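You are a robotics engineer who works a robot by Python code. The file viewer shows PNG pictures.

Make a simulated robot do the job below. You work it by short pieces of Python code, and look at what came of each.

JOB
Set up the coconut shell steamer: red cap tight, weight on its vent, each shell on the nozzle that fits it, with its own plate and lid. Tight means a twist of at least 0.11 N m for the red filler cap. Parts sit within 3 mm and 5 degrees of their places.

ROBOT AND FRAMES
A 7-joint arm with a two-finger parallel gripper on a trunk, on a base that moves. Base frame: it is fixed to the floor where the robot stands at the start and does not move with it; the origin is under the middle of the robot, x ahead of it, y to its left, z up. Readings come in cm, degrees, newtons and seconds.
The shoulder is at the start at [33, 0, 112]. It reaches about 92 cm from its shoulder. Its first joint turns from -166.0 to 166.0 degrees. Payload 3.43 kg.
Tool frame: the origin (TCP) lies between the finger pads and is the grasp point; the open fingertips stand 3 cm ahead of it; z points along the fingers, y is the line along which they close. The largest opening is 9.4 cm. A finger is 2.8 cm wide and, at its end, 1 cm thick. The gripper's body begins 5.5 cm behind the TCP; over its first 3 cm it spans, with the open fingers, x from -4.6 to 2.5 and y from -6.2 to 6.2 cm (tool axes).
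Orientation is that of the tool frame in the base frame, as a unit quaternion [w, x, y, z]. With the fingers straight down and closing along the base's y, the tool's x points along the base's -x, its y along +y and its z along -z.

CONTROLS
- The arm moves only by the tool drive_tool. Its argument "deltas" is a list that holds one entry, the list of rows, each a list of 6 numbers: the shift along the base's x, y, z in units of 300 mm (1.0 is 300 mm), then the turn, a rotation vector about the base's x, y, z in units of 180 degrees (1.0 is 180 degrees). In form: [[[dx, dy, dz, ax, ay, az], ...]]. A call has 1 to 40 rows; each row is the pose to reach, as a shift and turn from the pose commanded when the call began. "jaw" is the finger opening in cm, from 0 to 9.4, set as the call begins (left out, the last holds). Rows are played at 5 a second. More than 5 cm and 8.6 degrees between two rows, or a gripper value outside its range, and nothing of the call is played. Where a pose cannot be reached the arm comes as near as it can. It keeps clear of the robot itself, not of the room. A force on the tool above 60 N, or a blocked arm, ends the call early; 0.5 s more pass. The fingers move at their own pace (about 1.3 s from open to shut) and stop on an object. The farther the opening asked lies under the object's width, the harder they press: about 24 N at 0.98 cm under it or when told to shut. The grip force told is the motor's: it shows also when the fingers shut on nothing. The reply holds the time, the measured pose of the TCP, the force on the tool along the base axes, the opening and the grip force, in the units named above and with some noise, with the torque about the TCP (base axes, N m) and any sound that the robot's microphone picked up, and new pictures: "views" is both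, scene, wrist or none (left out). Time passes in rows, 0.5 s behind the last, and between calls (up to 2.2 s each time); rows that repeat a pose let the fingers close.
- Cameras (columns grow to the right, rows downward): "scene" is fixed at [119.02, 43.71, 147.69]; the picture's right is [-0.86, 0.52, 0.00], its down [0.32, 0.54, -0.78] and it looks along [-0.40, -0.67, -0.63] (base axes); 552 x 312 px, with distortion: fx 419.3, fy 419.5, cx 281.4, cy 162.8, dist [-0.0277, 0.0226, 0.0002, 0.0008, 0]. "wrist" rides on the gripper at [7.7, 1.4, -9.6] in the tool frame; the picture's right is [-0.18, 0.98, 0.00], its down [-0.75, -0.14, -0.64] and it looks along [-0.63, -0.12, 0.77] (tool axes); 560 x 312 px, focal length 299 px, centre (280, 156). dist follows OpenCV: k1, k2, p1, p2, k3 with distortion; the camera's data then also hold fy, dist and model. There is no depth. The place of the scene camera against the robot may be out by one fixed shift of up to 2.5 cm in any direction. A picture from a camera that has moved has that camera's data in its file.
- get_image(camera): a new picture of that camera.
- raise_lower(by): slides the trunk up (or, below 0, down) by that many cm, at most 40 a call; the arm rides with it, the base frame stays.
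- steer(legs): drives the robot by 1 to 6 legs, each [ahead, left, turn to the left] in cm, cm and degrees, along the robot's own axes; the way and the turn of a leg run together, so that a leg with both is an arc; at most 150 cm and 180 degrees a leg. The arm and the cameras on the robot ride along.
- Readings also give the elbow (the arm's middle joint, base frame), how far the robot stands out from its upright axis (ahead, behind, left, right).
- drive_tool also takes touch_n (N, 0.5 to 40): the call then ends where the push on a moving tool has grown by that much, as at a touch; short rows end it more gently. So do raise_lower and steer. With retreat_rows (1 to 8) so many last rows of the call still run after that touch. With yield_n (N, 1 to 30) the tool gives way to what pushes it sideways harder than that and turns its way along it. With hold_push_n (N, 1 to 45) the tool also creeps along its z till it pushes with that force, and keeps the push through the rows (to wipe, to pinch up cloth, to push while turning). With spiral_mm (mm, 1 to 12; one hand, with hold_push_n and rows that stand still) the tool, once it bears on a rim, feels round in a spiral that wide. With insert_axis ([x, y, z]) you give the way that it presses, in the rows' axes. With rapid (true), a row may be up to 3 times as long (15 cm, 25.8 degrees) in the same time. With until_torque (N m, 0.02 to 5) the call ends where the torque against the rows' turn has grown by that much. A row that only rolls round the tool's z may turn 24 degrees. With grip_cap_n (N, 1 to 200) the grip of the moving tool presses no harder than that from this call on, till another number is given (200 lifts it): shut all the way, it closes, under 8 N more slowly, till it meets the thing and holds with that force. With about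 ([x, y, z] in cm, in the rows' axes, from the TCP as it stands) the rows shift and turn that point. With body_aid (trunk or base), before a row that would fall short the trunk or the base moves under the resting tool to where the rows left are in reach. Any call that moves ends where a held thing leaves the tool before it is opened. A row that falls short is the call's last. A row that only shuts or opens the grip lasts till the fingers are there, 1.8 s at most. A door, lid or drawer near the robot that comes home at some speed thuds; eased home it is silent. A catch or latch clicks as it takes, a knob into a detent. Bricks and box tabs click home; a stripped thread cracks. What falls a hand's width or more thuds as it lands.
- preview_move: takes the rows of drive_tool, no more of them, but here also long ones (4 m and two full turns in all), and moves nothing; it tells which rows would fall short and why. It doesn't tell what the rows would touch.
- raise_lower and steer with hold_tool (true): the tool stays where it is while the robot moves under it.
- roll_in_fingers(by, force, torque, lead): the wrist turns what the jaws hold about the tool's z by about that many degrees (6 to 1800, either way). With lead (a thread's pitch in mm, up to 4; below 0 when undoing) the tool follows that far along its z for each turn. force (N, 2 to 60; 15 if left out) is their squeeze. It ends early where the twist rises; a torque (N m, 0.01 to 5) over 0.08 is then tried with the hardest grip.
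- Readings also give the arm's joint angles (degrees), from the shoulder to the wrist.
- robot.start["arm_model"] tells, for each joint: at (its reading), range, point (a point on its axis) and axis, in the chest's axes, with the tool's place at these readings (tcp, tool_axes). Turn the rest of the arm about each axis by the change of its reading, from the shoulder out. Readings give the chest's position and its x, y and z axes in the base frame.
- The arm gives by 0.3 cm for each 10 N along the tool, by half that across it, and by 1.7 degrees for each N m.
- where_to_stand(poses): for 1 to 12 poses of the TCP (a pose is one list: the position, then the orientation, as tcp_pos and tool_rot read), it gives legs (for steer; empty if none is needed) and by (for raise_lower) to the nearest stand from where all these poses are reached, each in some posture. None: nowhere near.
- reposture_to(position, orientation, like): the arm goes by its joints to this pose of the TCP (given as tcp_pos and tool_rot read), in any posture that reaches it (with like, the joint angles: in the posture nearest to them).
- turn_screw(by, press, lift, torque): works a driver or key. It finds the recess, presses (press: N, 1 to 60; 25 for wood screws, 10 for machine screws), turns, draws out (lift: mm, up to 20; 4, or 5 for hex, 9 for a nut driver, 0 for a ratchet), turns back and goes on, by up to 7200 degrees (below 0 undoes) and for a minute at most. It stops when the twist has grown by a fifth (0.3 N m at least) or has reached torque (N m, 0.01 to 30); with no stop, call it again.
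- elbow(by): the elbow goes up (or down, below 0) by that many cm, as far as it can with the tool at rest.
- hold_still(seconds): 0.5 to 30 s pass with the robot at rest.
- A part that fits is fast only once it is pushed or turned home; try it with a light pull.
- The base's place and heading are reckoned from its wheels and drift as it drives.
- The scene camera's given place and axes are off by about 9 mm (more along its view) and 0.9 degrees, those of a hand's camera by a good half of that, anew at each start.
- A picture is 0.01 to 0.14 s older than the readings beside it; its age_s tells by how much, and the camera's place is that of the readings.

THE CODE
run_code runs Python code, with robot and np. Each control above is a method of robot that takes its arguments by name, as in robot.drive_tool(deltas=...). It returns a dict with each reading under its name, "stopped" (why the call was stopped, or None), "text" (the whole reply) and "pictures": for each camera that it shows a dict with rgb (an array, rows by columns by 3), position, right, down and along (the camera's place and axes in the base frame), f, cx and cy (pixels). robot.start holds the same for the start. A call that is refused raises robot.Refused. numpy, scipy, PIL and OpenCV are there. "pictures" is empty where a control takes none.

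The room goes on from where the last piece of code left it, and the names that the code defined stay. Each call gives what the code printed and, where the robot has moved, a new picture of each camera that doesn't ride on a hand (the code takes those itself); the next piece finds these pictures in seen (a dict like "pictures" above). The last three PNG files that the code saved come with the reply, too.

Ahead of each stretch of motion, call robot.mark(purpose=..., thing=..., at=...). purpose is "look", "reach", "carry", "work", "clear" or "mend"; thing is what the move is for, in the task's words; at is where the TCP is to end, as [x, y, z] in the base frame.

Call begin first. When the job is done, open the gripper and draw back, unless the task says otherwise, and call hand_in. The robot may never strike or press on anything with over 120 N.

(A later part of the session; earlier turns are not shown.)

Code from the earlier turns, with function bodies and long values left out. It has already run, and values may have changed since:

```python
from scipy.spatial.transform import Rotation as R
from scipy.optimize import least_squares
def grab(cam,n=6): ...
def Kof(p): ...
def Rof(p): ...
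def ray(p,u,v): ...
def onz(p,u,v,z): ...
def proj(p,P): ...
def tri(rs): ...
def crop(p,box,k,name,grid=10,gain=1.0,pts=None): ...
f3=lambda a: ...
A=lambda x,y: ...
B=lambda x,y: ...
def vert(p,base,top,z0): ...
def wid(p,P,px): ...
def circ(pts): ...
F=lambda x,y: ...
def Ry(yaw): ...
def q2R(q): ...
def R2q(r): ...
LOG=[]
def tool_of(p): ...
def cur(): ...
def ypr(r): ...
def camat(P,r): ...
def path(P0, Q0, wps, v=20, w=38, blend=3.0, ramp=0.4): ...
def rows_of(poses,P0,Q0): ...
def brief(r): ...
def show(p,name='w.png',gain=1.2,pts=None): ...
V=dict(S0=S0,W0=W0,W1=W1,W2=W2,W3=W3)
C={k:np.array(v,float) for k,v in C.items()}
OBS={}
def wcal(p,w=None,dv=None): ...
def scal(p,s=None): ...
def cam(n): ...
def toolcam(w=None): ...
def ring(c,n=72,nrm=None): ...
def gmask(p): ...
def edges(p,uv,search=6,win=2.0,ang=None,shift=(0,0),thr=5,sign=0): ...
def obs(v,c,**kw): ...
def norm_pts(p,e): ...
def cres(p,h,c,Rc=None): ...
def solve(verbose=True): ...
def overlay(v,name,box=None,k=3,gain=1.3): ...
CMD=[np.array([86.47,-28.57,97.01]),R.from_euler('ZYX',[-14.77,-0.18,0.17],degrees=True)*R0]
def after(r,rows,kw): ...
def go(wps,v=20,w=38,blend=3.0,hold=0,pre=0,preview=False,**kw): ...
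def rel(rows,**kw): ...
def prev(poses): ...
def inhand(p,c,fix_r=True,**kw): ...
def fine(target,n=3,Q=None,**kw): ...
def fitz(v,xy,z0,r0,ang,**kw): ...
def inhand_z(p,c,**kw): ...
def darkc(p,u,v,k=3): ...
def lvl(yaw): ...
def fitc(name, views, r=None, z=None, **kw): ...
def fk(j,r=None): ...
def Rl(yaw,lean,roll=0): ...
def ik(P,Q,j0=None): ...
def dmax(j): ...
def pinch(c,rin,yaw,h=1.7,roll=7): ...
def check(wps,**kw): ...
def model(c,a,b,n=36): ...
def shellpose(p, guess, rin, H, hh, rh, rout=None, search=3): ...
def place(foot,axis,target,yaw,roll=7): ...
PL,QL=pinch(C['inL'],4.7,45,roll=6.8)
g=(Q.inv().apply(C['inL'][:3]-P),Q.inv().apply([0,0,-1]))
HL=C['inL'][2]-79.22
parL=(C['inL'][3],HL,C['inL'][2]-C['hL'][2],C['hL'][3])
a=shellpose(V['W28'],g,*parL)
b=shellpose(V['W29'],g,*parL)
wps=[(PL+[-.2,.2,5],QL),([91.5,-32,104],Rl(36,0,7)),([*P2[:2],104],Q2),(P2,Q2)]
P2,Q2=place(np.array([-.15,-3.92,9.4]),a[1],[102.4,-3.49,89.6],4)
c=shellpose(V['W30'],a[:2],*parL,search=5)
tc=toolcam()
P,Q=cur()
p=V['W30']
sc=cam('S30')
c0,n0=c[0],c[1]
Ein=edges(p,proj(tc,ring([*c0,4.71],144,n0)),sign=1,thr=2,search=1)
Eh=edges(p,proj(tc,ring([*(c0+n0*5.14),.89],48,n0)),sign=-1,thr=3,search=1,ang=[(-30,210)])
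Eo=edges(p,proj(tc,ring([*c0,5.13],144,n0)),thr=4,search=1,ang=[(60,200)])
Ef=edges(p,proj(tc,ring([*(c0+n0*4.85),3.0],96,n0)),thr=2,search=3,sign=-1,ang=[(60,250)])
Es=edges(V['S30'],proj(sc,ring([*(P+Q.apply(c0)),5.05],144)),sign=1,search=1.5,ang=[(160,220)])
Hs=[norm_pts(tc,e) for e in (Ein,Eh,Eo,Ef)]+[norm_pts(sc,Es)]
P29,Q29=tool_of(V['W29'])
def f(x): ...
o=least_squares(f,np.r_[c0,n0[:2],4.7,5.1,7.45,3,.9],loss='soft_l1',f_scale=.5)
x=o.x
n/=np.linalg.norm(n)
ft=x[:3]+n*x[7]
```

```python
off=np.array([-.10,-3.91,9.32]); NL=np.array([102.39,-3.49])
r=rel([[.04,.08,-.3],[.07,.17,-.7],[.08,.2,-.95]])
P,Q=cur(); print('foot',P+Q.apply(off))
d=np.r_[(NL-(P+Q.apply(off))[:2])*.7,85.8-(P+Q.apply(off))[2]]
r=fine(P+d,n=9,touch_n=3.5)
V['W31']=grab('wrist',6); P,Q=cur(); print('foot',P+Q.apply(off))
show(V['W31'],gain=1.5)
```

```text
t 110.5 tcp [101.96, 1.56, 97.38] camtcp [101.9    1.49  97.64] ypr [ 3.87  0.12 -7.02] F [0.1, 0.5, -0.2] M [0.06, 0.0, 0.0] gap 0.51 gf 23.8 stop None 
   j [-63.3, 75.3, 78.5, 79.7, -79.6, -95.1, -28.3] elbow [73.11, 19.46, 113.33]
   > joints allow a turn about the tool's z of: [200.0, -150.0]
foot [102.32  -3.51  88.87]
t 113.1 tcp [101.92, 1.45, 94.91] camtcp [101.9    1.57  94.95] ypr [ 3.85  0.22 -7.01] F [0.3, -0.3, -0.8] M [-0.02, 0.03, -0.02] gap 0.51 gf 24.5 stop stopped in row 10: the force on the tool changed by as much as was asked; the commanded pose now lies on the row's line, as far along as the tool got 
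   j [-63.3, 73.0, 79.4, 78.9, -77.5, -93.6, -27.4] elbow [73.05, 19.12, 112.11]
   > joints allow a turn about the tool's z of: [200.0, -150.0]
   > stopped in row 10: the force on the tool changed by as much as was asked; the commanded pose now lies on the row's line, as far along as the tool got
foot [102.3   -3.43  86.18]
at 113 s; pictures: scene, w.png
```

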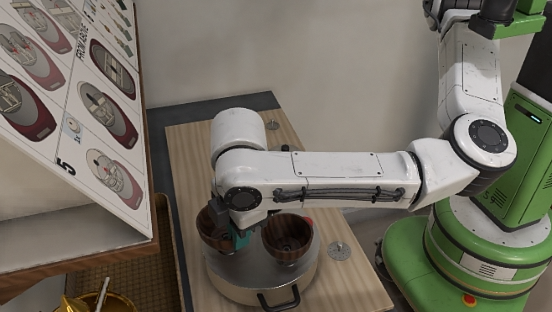

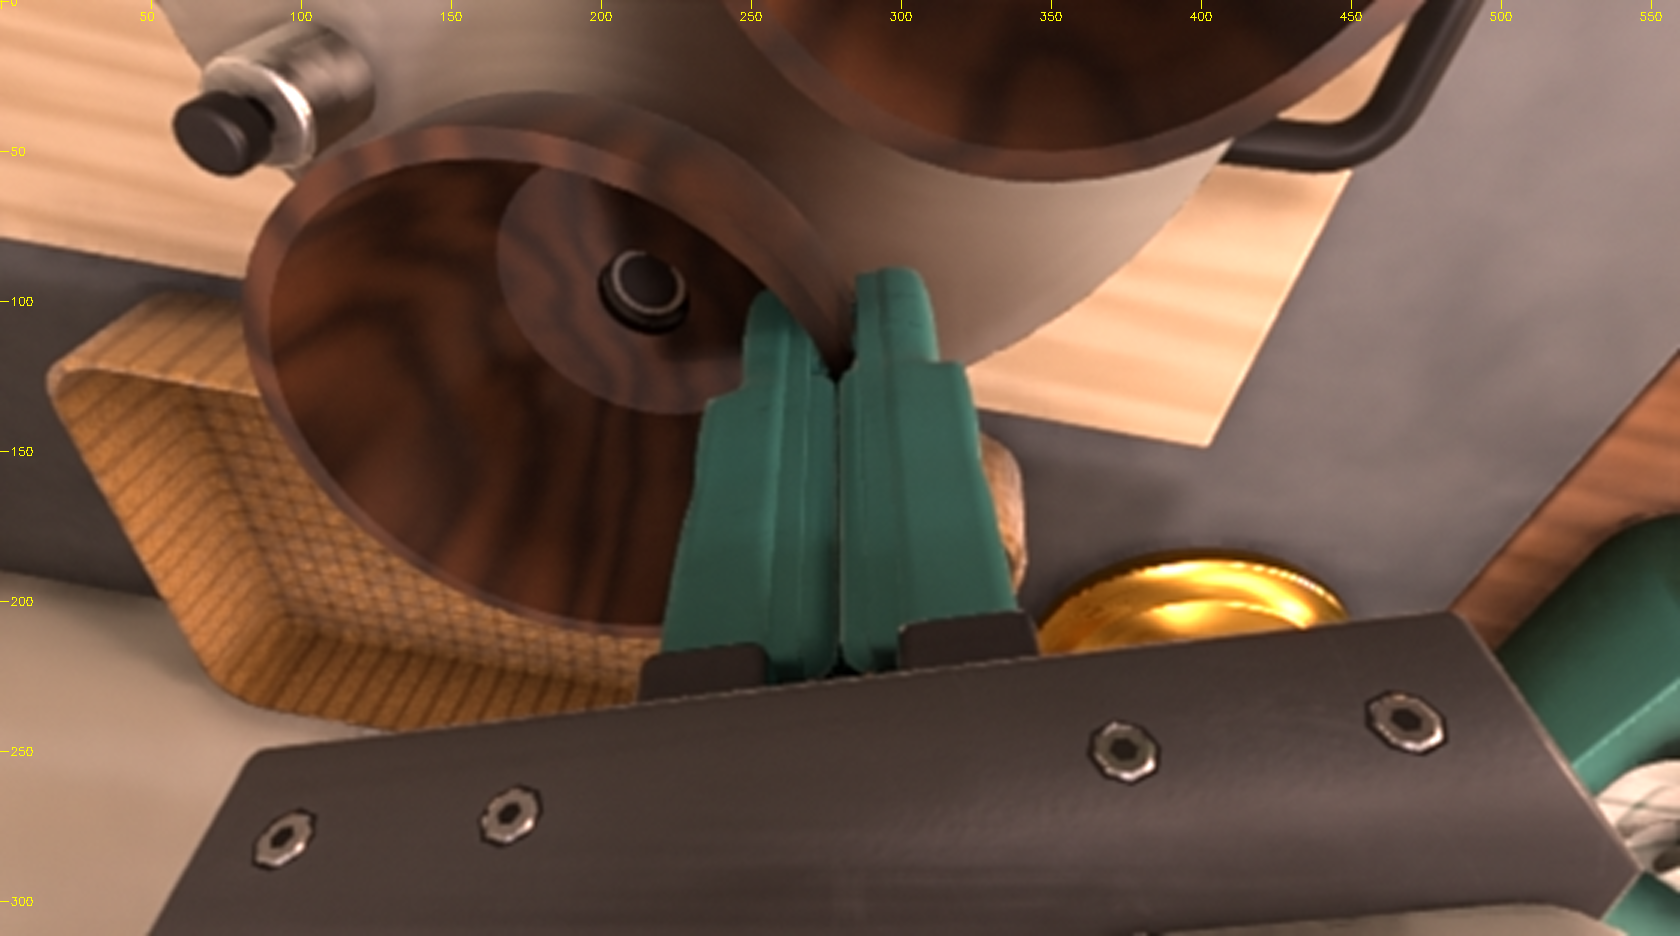

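```python
def axisz(v,uv,xy):
    o,r=ray(cam(v),*uv); t=np.dot(np.array(xy)-o[:2],r[:2])/np.dot(r[:2],r[:2]); return o+r*t
print('plM top',axisz('W10',(167.7,96.8),C['plM'][:2]),'plL top',axisz('W4',F(1270,95),C['plL'][:2]),axisz('W23',F(1513,253),C['plL'][:2]),'plS',axisz('W15',F(115,882),C['plS'][:2]))
print('lidS top',axisz('W27',F(1477,304),C['lidS'][:2]),'lidM',axisz('W16',F(138,458),C['lidM'][:2]),'lidL',axisz('W3',F(173,199),C['lidL'][:2]))
def cyl(v,xy,spec): return np.concatenate([proj(cam(v),ring([*xy,z,r],48)) for z,r in spec])
crop(V['W23'],(440,30,540,110),10,'a.png',gain=1.3,pts=cyl('W23',C['plL'][:2],[(81.7,.6),(80.6,.6),(79.33,.25)]))
crop(V['W27'],(400,10,560,140),7,'b.png',gain=1.3,pts=cyl('W27',C['lidS'][:2],[(82.7,1.05),(81.6,1.05),(80.8,.7)]))
crop(V['W15'],(0,170,100,250),10,'c.png',gain=1.6,pts=cyl('W15',C['lidM'][:2],[(82.8,1.05),(81.7,1.05),(80.9,.7)]))
P,Q=cur(); T=np.r_[C['plM'][:2],83.4]
wps=[(P-Q.apply([0,0,5]),Q),(T+[1,0,15.5],Ry(0)),(T+[0,0,8],Ry(0)),(T,Ry(0))]
check(wps);go(wps,preview=True);print(ik(T,Ry(0)).round())
```

```text
plM top [80.88  4.07 81.56] plL top [ 88.03 -21.48  81.64] [ 88.04 -21.52  81.44] plS [ 69.86 -42.9   81.53]
lidS top [ 83.27 -34.88  82.97] lidM [ 74.3  -28.42  82.49] lidL [ 80.39 -46.54  82.44]
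[[103.4 103.3 101.5  98.5  95.5  92.3  89.1  86.8  85.8  85.2  85.   84.8  84.7]
 [116.2 118.8 120.2 120.  119.9 119.7 119.5 118.2 115.  111.3 107.6 104.8 103.9]
 [ 95.9  98.5  99.8  99.6  99.4  99.2  99.   97.7  94.5  90.8  87.1  84.3  83.4]
 [112.4 113.7 114.1 113.6 113.1 112.7 112.4 111.6 109.8 108.  106.4 105.2 104.8]]
13 every row is in reach
[-93.  68. 105. 116. -63. -88. -37.]
at 113 s; pictures: scene, a.png, b.png, c.png
```

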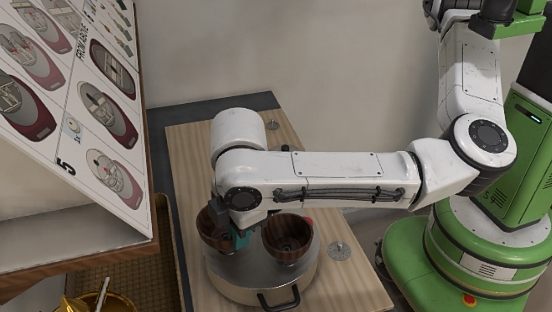

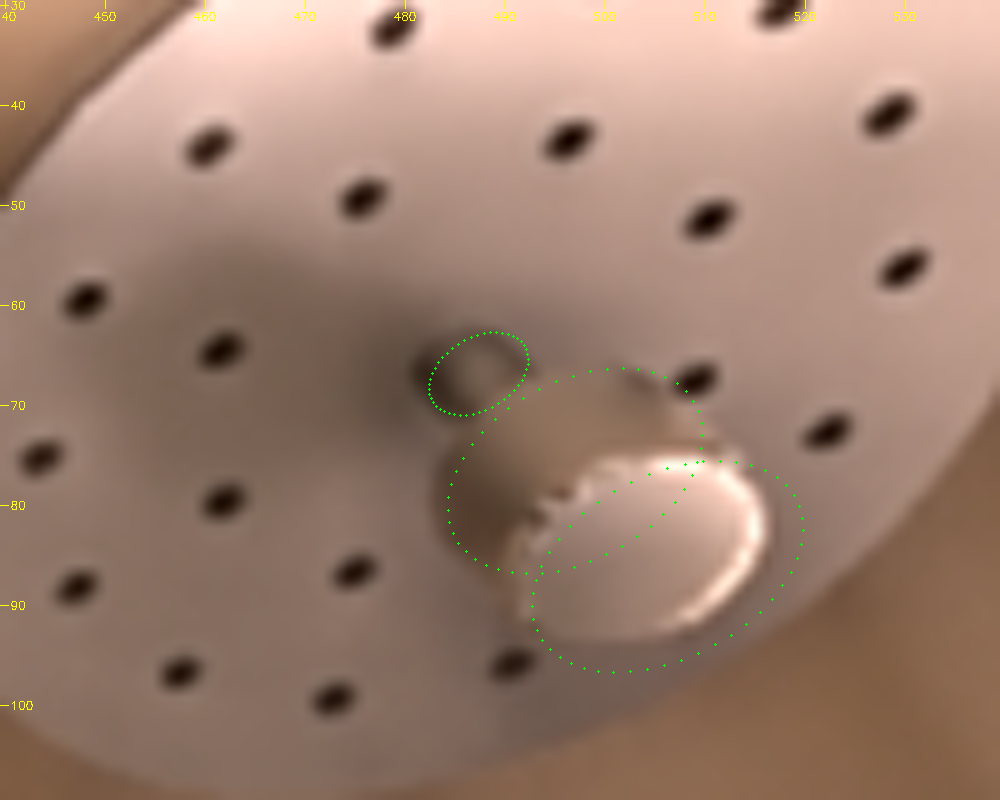

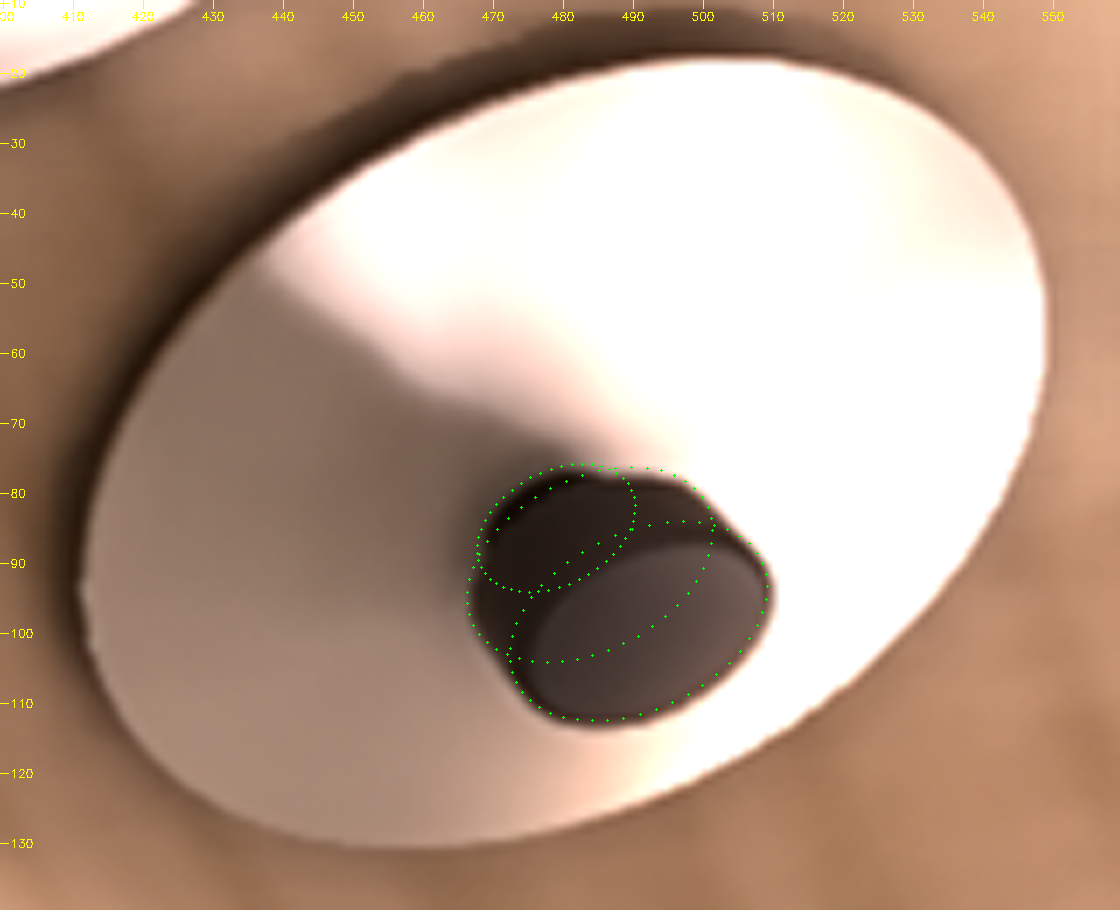

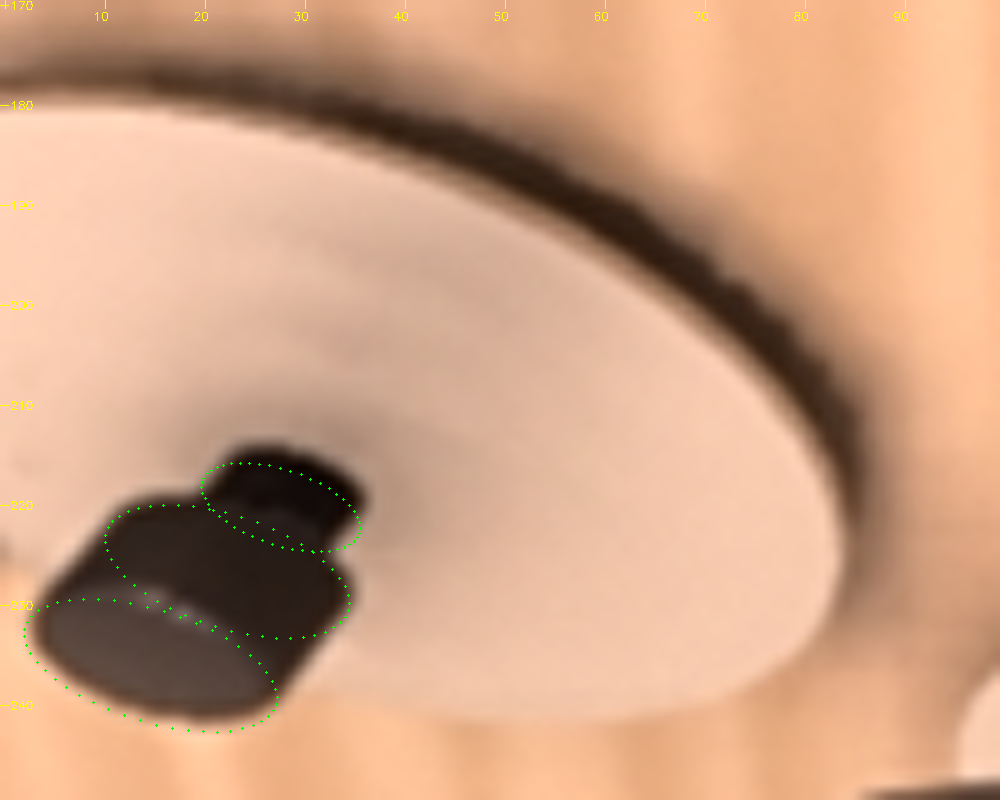

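```python
robot.mark(purpose='clear',thing='large shell',at=(P-Q.apply([0,0,5])).round(1).tolist())
r=rel([[0,0,0]],jaw=2.3); CMD[:]=cur(); P,Q=CMD
T=np.r_[C['plM'][:2],83.1]
robot.mark(purpose='reach',thing='middle plate',at=T.round(1).tolist())
go([(P-Q.apply([0,0,5]),Q),(T+[1,0,15.8],Ry(0)),(T+[0,0,3],Ry(0))],blend=2.8,hold=2,jaw=2.7)
V['W32']=grab('wrist',8)
def loc(v,c,**kw):
    p=cam(v); kw.setdefault('search',4); e=edges(V[v],proj(p,ring(c)),**kw); h=norm_pts(p,e)
    o=least_squares(lambda x:cres(p,h,np.r_[x[:2],c[2],x[2]]),[c[0],c[1],c[3]],loss='cauchy',f_scale=.5); print('seen',o.x,'was',np.array(c),'res',np.median(abs(o.fun)).round(2),len(e)); return o.x,e
x,e=loc('W32',C['plM']); show(V['W32'],pts=e)
```

```text
t 114.1 tcp [101.94, 1.46, 94.86] camtcp [101.93   1.58  94.9 ] ypr [ 3.85  0.23 -7.01] F [0.1, -0.7, -0.9] M [-0.02, 0.01, -0.02] gap 2.32 gf 0.1 stop None 
   j [-63.2, 73.0, 79.5, 78.8, -77.5, -93.5, -27.3] elbow [72.84, 19.31, 111.77]
   > mean force: [-0.17, -0.23, -0.13]
   > joints allow a turn about the tool's z of: [200.0, -150.0]
t 117.0 tcp [80.9, 4.01, 86.05] camtcp [81.01  4.12 86.08] ypr [ 0.14 -0.28 -0.26] F [0.3, 0.3, -0.5] M [0.0, 0.01, 0.0] gap 2.7 gf 0.0 stop None 
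   j [-93.0, 67.5, 100.9, 117.9, -65.1, -91.2, -36.9] elbow [56.34, 26.41, 107.32]
   > mean force: [-0.24, -0.21, -0.14]
   > joints allow a turn about the tool's z of: [120.0, -150.0]
seen [81.    4.08  2.53] was [80.88  4.07 79.33  2.52] res 0.14 54
at 117 s; pictures: scene, w.png
```

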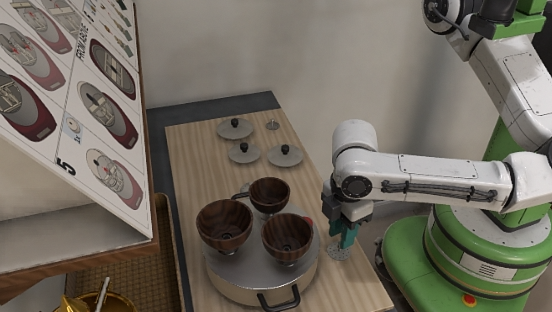

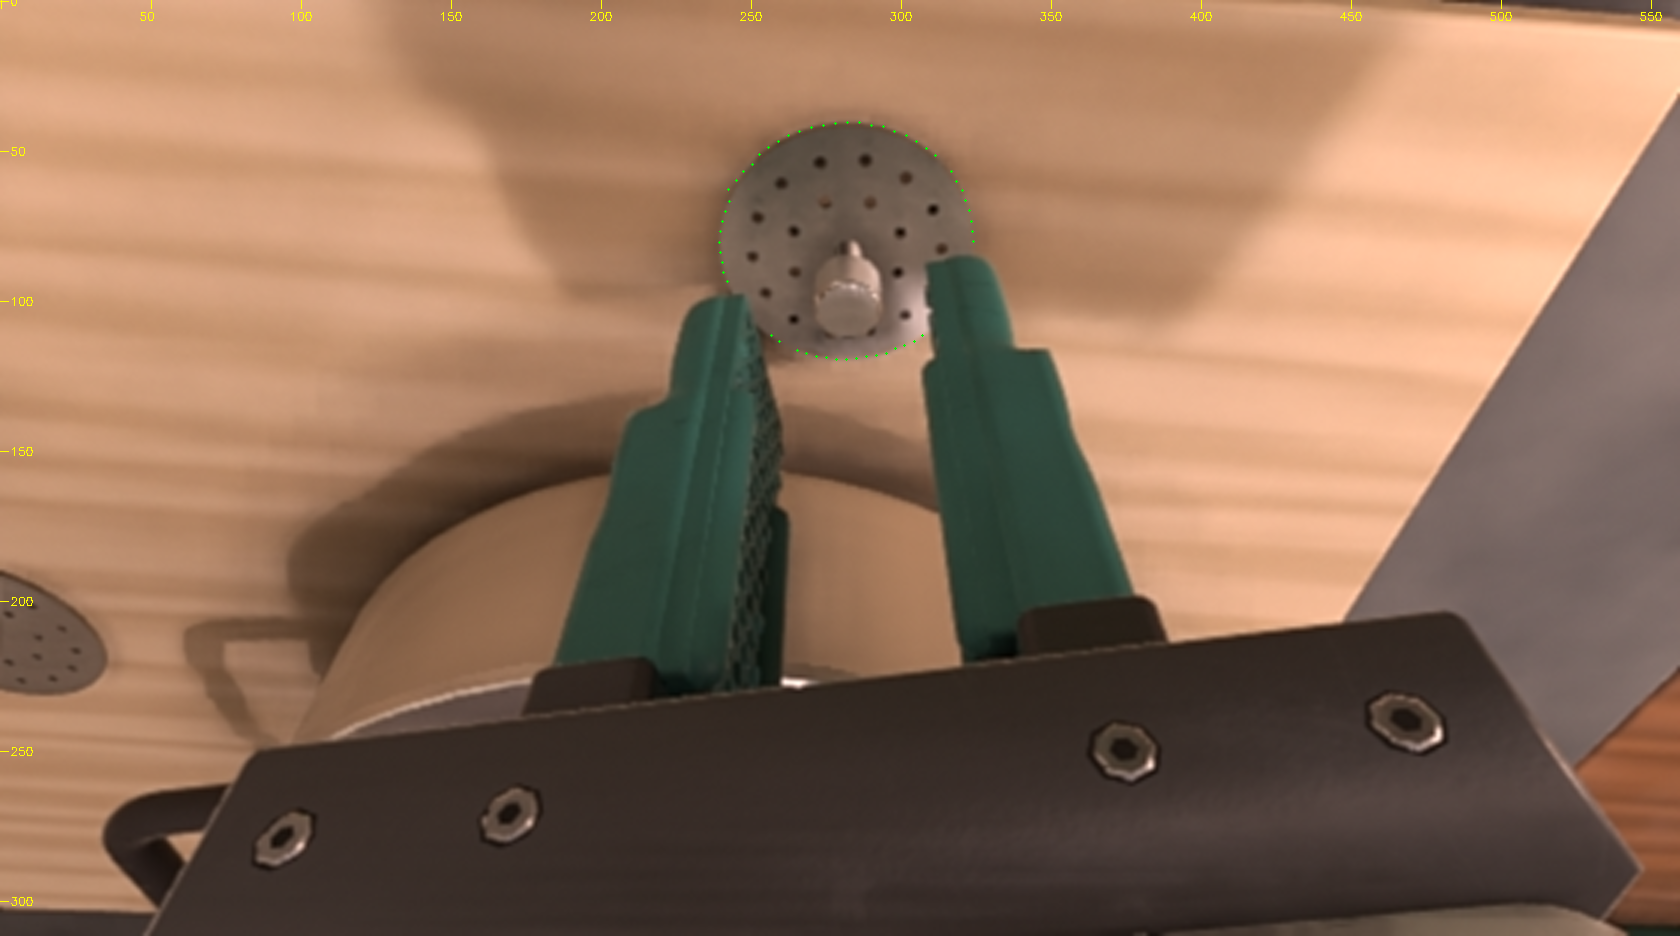

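```python
def pick(xy,z,yaw,cap=12,zk=2.1):
    P,Q=cur(); CMD[:]=[P,Q]
    go([([xy[0],xy[1],z],Ry(yaw))],v=8)
    r=rel([[0,0,0]],jaw=0,grip_cap_n=cap); return r
def both(v,held,tgt,hkw={},tkw={}):
    V[v]=grab('wrist',8); P,Q=cur()
    xh,m,e=inhand_z(V[v],held,**{'search':4,**hkw}); w=P+Q.apply([xh[0],xh[1],held[2]]); print('held in tool',xh,round(m,2),len(e),'world',w)
    xt,e2=loc(v,tgt,**tkw); show(V[v],gain=1.6,pts=np.r_[e,e2]); return np.r_[xh[:2],held[2]],xt
r=pick(x,83.1,0); G=cur()
RIM=dict(S=[91.42,-6.62,92.68,3.68],M=[94.14,4.43,93.08,4.18],L=[102.36,-3.47,93.57,4.66])
if .9<r['finger_gap']<1.4:
    robot.mark(purpose='carry',thing='middle plate',at=[94.1,4.4,92.7])
    go([([81,4.1,99.2],Ry(0)),([94.14,4.43,99.2],Ry(0)),([94.14,4.43,94.3],Ry(0))],v=17,blend=3,hold=2)
    off,xt=both('W33',[0,0,G[0][2]-79.33,2.52],RIM['M'],tkw=dict(sign=1,thr=2,search=3))
```

```text
t 118.1 tcp [80.88, 4.03, 83.13] camtcp [80.93  4.07 83.34] ypr [0.1  0.39 0.13] F [-0.1, 0.9, -0.2] M [0.04, 0.0, 0.03] gap 2.7 gf 0.0 stop None 
   j [-92.9, 66.2, 104.1, 115.5, -62.6, -88.8, -36.2] elbow [56.35, 25.8, 106.33]
   > joints allow a turn about the tool's z of: [120.0, -150.0]
t 119.9 tcp [80.91, 4.01, 83.16] camtcp [80.95  4.04 83.36] ypr [0.12 0.44 0.1 ] F [0.0, -0.3, 0.4] M [0.01, -0.04, 0.01] gap 1.04 gf 11.7 stop None 
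   j [-92.8, 66.2, 104.1, 115.5, -62.7, -88.8, -36.2] elbow [56.35, 25.8, 106.33]
   > mean force: [-0.13, 0.11, 0.14]
   > joints allow a turn about the tool's z of: [120.0, -150.0]
t 122.9 tcp [94.11, 4.44, 94.22] camtcp [94.13  4.33 94.4 ] ypr [-0.01  0.3   0.08] F [-0.1, 1.0, -0.4] M [0.01, 0.02, -0.01] gap 1.04 gf 12.0 stop None 
   j [-74.2, 78.0, 89.3, 96.3, -78.1, -92.3, -31.9] elbow [67.64, 23.8, 114.51]
   > mean force: [-0.22, -0.36, -0.47]
   > joints allow a turn about the tool's z of: [90.0, -150.0]
held in tool [-0.13 -0.03  2.57] 0.05 43 world [94.24  4.31 90.37]
seen [94.27  4.36  4.26] was [94.14  4.43 93.08  4.18] res 0.09 45
at 123 s; pictures: scene, w.png
```

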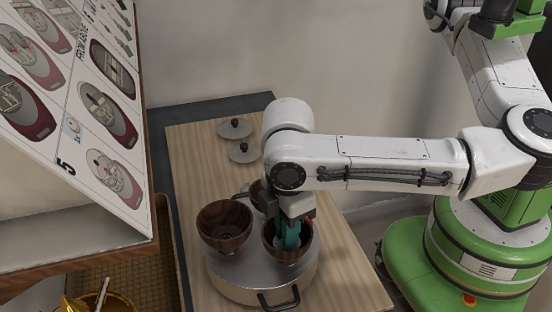

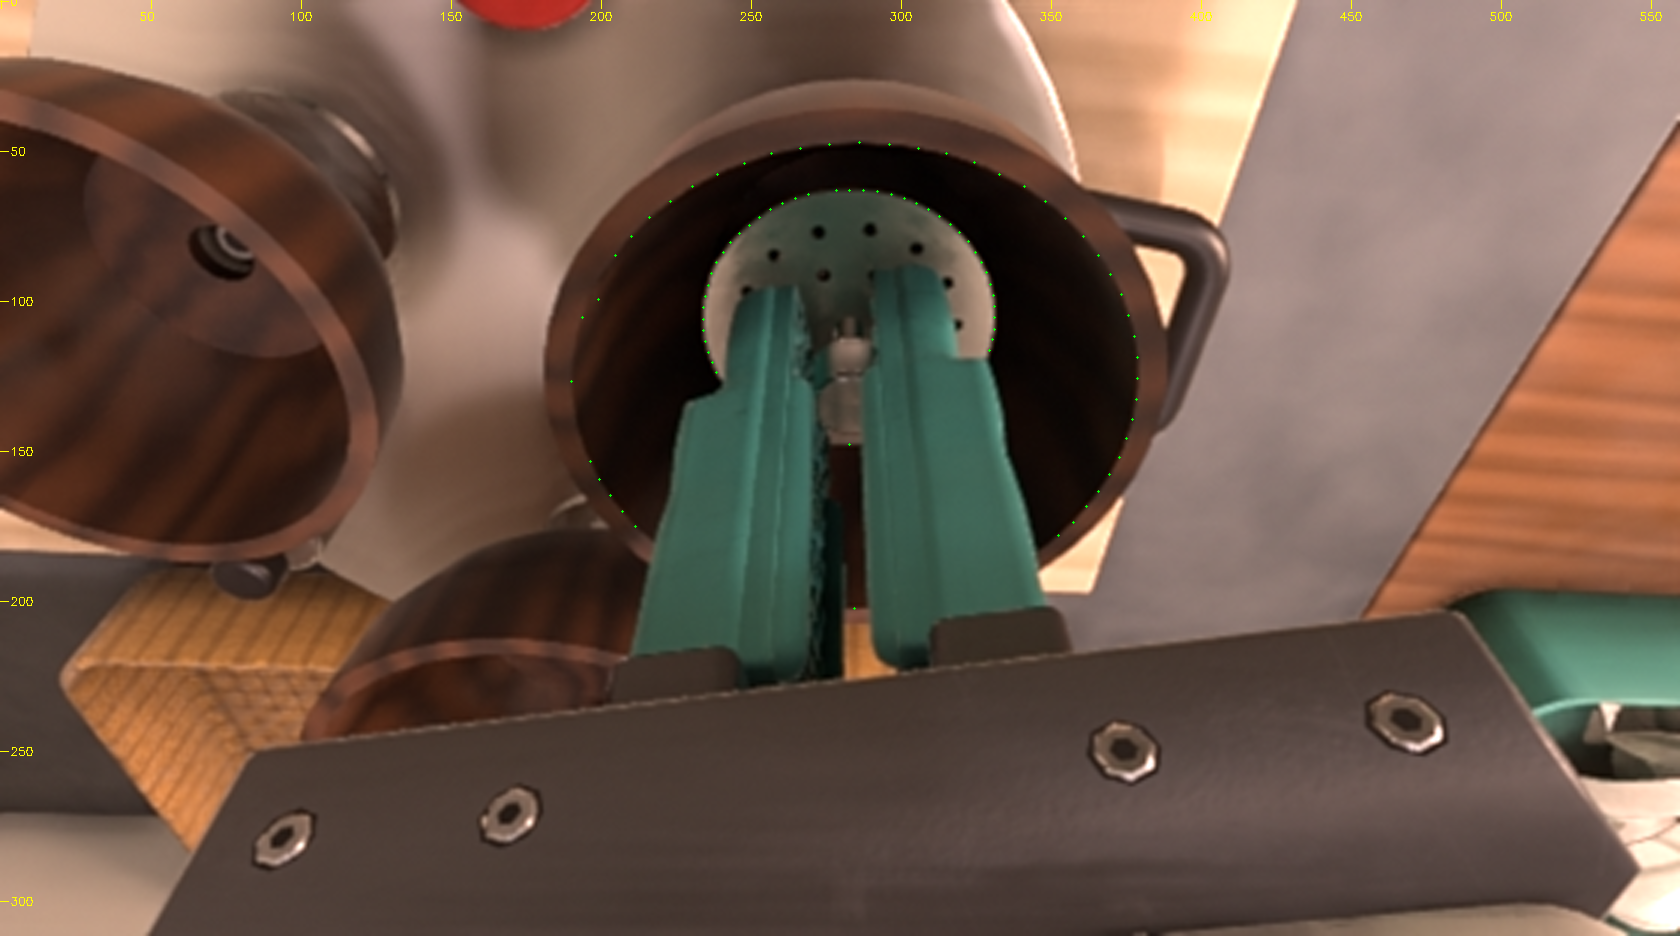

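```python
def setdown(off,xt,zend,n,touch=2.5):
    P,Q=cur(); w=P+Q.apply(off); r=fine(P+np.r_[xt[:2],zend]-w,n=n,touch_n=touch); P,Q=cur(); print('part at',P+Q.apply(off)); return r
r=setdown(off,xt,88.5,7)
V['W34']=grab('wrist',6);show(V['W34'],gain=2)
```

```text
t 125.0 tcp [94.06, 4.31, 93.03] camtcp [94.16  4.36 93.06] ypr [0.17 0.3  0.04] F [-0.7, 0.4, 0.9] M [0.0, 0.0, -0.01] gap 1.04 gf 12.0 stop stopped in row 8: the force on the tool changed by as much as was asked; the commanded pose now lies on the row's line, as far along as the tool got 
   j [-74.4, 76.8, 90.1, 95.9, -76.8, -91.5, -31.5] elbow [67.6, 23.9, 113.77]
   > joints allow a turn about the tool's z of: [120.0, -150.0]
   > stopped in row 8: the force on the tool changed by as much as was asked; the commanded pose now lies on the row's line, as far along as the tool got
part at [94.28  4.33 89.03]
at 125 s; pictures: scene, w.png
```

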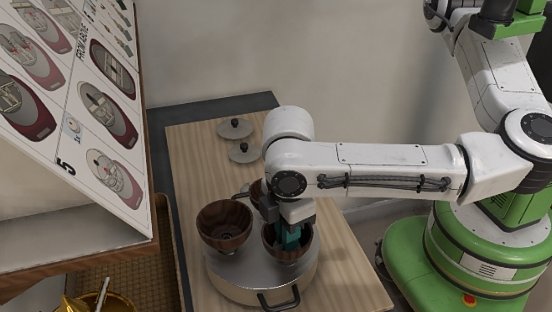

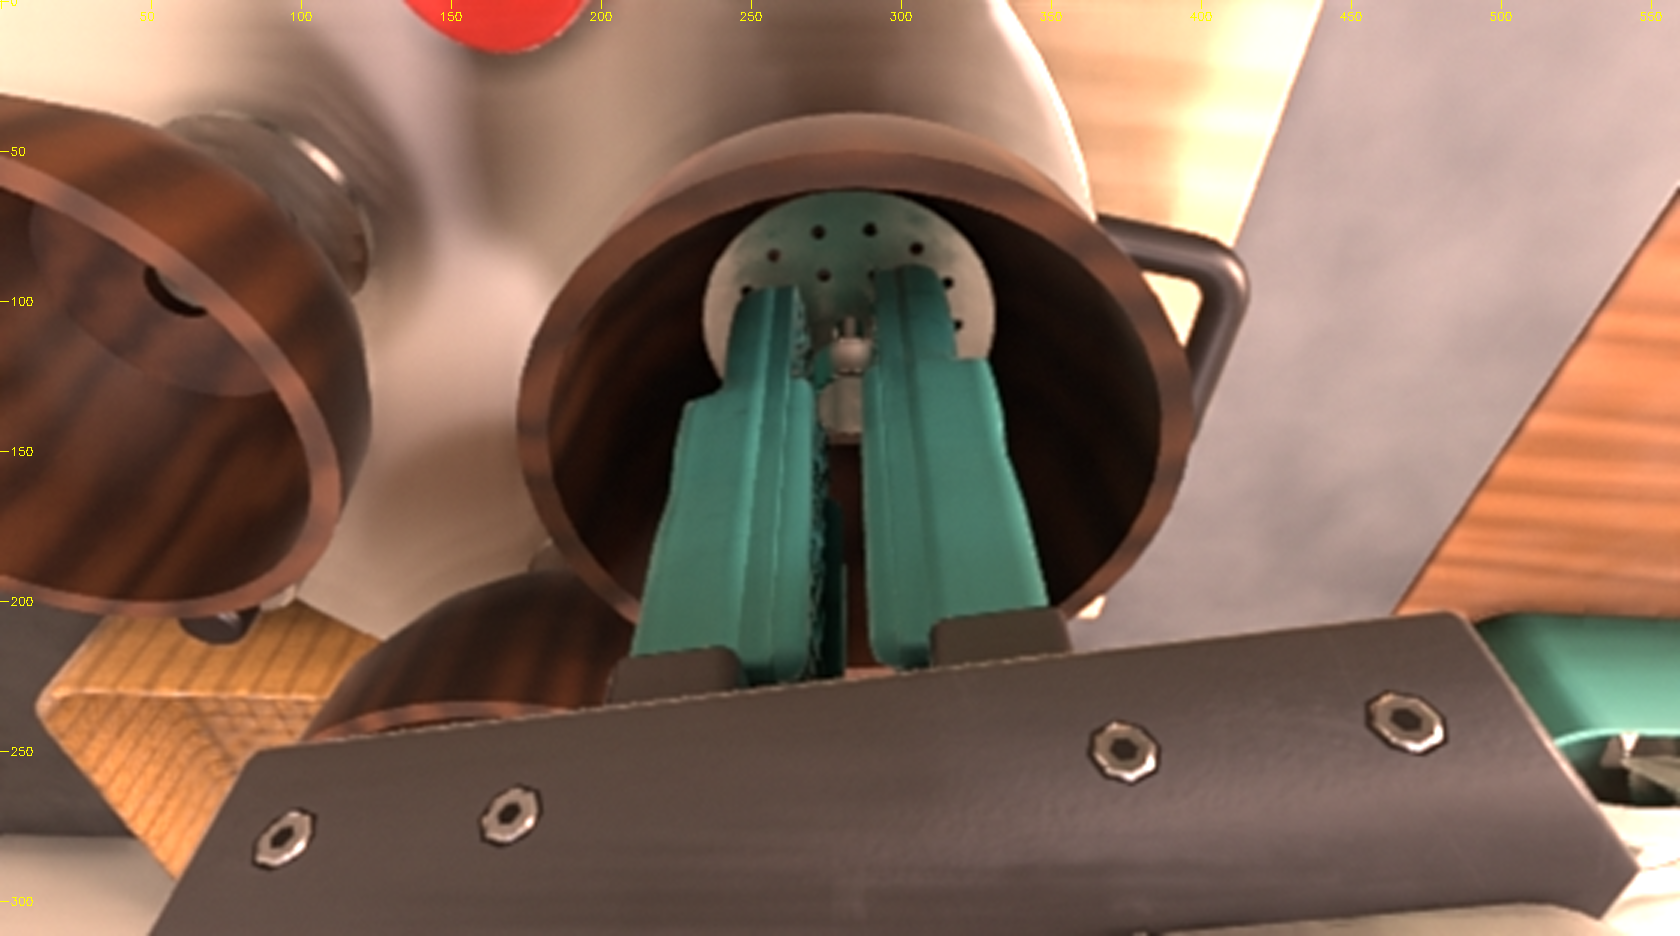

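```python
robot.mark(purpose='clear',thing='middle plate',at=[94,4,99])
P,Q=cur()
go([([P[0],P[1],97.8],Ry(0)),([P[0]-.4,P[1]-1,99],Ry(0))],pre=3,jaw=2.2,v=16,blend=1.5)
V['W35']=grab('wrist',8)
x1,e1=loc('W35',[94.2,4.4,88.95,2.53]);x2,e2=loc('W35',RIM['M'],sign=1,thr=2)
crop(V['W35'],(180,0,420,190),6,'w.png',gain=2,pts=np.r_[e1,e2,cyl('W35',x1[:2],[(91.15,.6)])])
```

```text
t 127.3 tcp [93.77, 3.26, 98.76] camtcp [93.74  3.37 98.93] ypr [ 0.03 -0.4   0.18] F [-0.2, -0.6, -1.2] M [-0.03, -0.01, 0.01] gap 2.17 gf 0.2 stop None 
   j [-73.5, 80.4, 85.0, 99.2, -80.8, -96.2, -34.8] elbow [68.12, 24.31, 116.22]
   > joints allow a turn about the tool's z of: [30.0, -140.0]
seen [94.11  4.55  2.56] was [94.2   4.4  88.95  2.53] res 0.06 62
seen [94.16  4.54  4.21] was [94.14  4.43 93.08  4.18] res 0.12 46
at 127 s; pictures: scene, w.png
```

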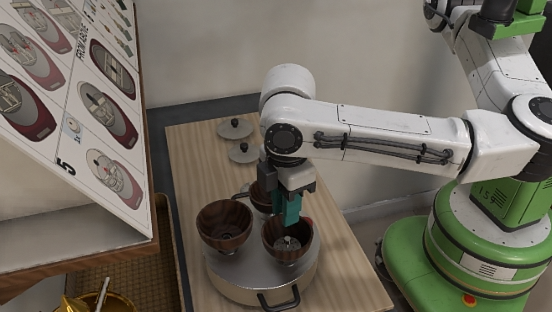

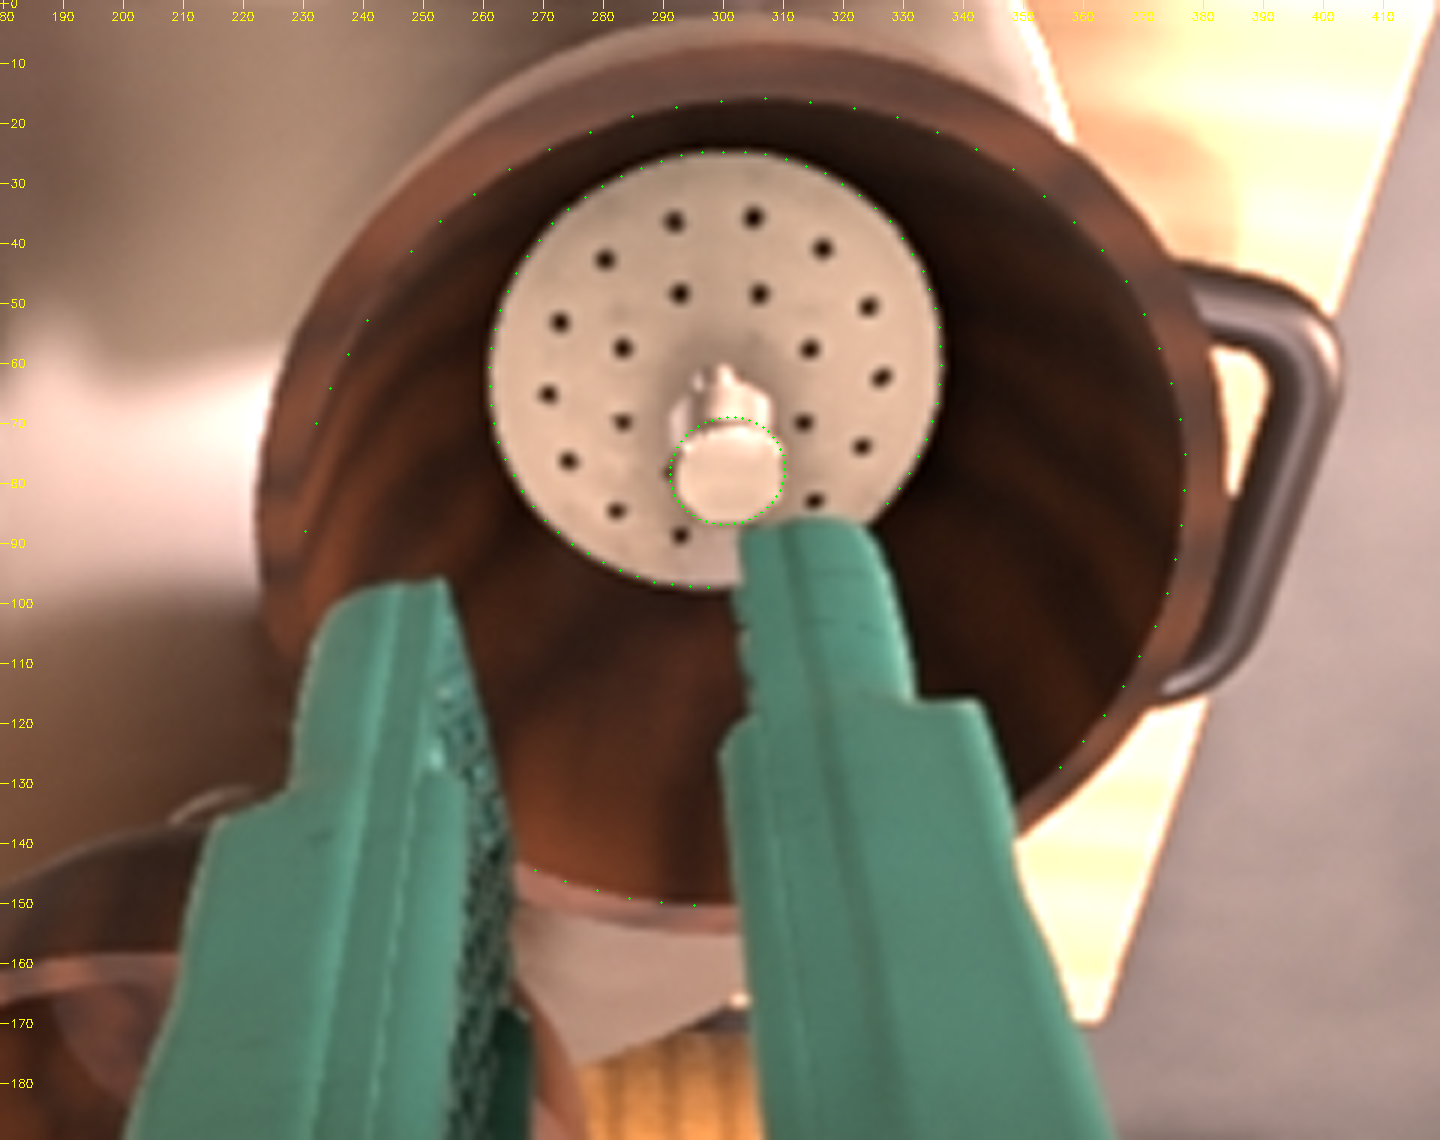

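```python
T=np.r_[C['plL'][:2],83.1]
robot.mark(purpose='reach',thing='large plate',at=T.round(1).tolist())
go([(T+[.3,1.5,15.5],Ry(-10)),(T+[0,0,3],Ry(-12))],blend=3.5,hold=1,jaw=2.7)
V['W36']=grab('wrist',8); x,e=loc('W36',C['plL']); show(V['W36'],pts=e)
check([([88.05,-21.5,99.6],Ry(-12)),([102.36,-3.47,99.6],Ry(-12)),([102.36,-3.47,92.8],Ry(-12))])
```

```text
t 130.3 tcp [88.09, -21.61, 85.88] camtcp [ 87.99 -21.66  86.03] ypr [-12.19  -0.32   0.23] F [0.3, 0.2, -0.4] M [0.01, -0.01, -0.01] gap 2.69 gf 0.1 stop None 
   j [-45.5, 69.7, 96.8, 103.1, -68.3, -88.3, -57.0] elbow [79.09, 10.06, 108.82]
   > joints allow a turn about the tool's z of: [230.0, -130.0]
seen [ 88.06 -21.63   2.93] was [ 88.05 -21.52  79.32   2.92] res 0.27 51
[[101.1 101.2 101.2 101.3 102.1 103.3 104.5 105.5 106.4 107.1 107.3 107.2 107.2]
 [107.6 110.5 114.5 118.3 120.1 120.1 120.1 120.1 120.1 119.8 117.2 114.3 113.3]
 [ 87.1  90.   94.   97.8  99.6  99.6  99.6  99.6  99.6  99.3  96.7  93.8  92.8]
 [109.3 110.8 112.9 114.9 116.1 116.3 116.6 116.9 117.3 117.4 116.2 114.6 114.1]]
at 130 s; pictures: scene, w.png
```

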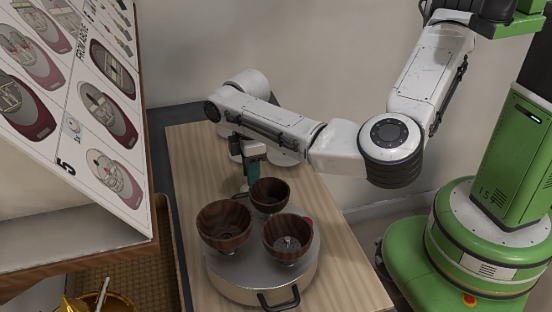

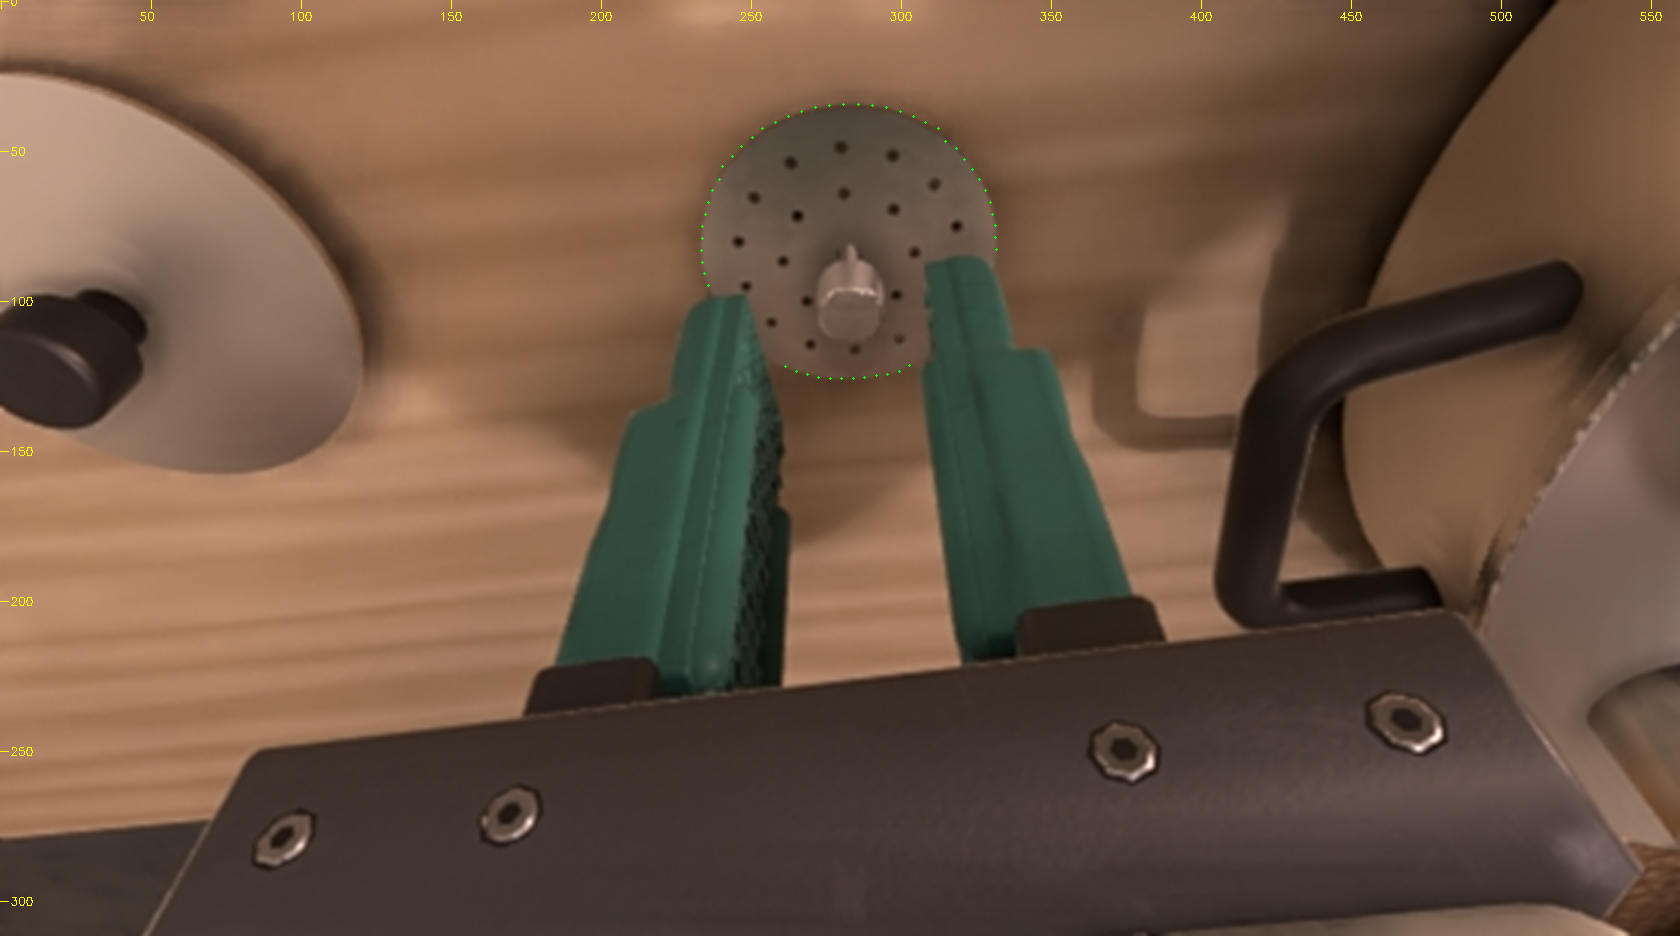

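```python
r=pick(x,83.1,-12); G=cur()
if .9<r['finger_gap']<1.4:
    robot.mark(purpose='carry',thing='large plate',at=[102.4,-3.5,92.8])
    go([([88.1,-21.5,99.7],Ry(-12)),([102.33,-3.47,99.7],Ry(-12)),([102.33,-3.47,94.3],Ry(-12))],v=17,blend=3,hold=2)
    off,xt=both('W37',[0,0,G[0][2]-79.33,2.92],RIM['L'],tkw=dict(sign=1,thr=2,search=3)); print(dmax(LOG[-1][0]['joint angles']))
```

```text
t 131.6 tcp [88.23, -21.51, 82.96] camtcp [ 88.01 -21.34  83.09] ypr [-12.2   -0.14  -0.28] F [0.1, 0.2, -0.7] M [0.03, -0.02, -0.01] gap 2.69 gf 0.1 stop None 
   j [-46.1, 67.1, 98.8, 100.7, -65.9, -86.0, -55.1] elbow [78.51, 10.03, 107.06]
   > joints allow a turn about the tool's z of: [230.0, -140.0]
t 133.0 tcp [88.25, -21.47, 82.98] camtcp [ 88.18 -21.43  83.18] ypr [-12.14  -0.04  -0.27] F [0.3, 0.0, 1.0] M [-0.01, 0.0, 0.0] gap 1.14 gf 10.6 stop None 
   j [-46.0, 67.1, 98.7, 100.6, -66.0, -86.1, -55.0] elbow [78.51, 10.03, 107.06]
   > mean force: [-0.14, 0.05, 0.3]
   > joints allow a turn about the tool's z of: [230.0, -140.0]
t 136.7 tcp [102.23, -3.32, 94.13] camtcp [102.25  -3.11  94.33] ypr [-12.07   0.03  -0.27] F [-0.1, -0.8, -0.7] M [0.01, 0.03, 0.01] gap 1.13 gf 11.5 stop None 
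   j [-56.9, 78.3, 86.6, 80.1, -78.1, -91.2, -20.6] elbow [76.25, 16.85, 114.94]
   > mean force: [0.05, 0.23, -0.59]
   > joints allow a turn about the tool's z of: [190.0, -160.0]
held in tool [ 0.   -0.02  2.96] 0.08 46 world [102.24  -3.15  90.48]
seen [102.46  -3.4    4.75] was [102.36  -3.47  93.57   4.66] res 0.08 38
(np.float64(107.08064962477034), np.float64(114.68923466937952), array([ 76.16,  16.94, 114.71]))
at 137 s; pictures: scene, w.png
```

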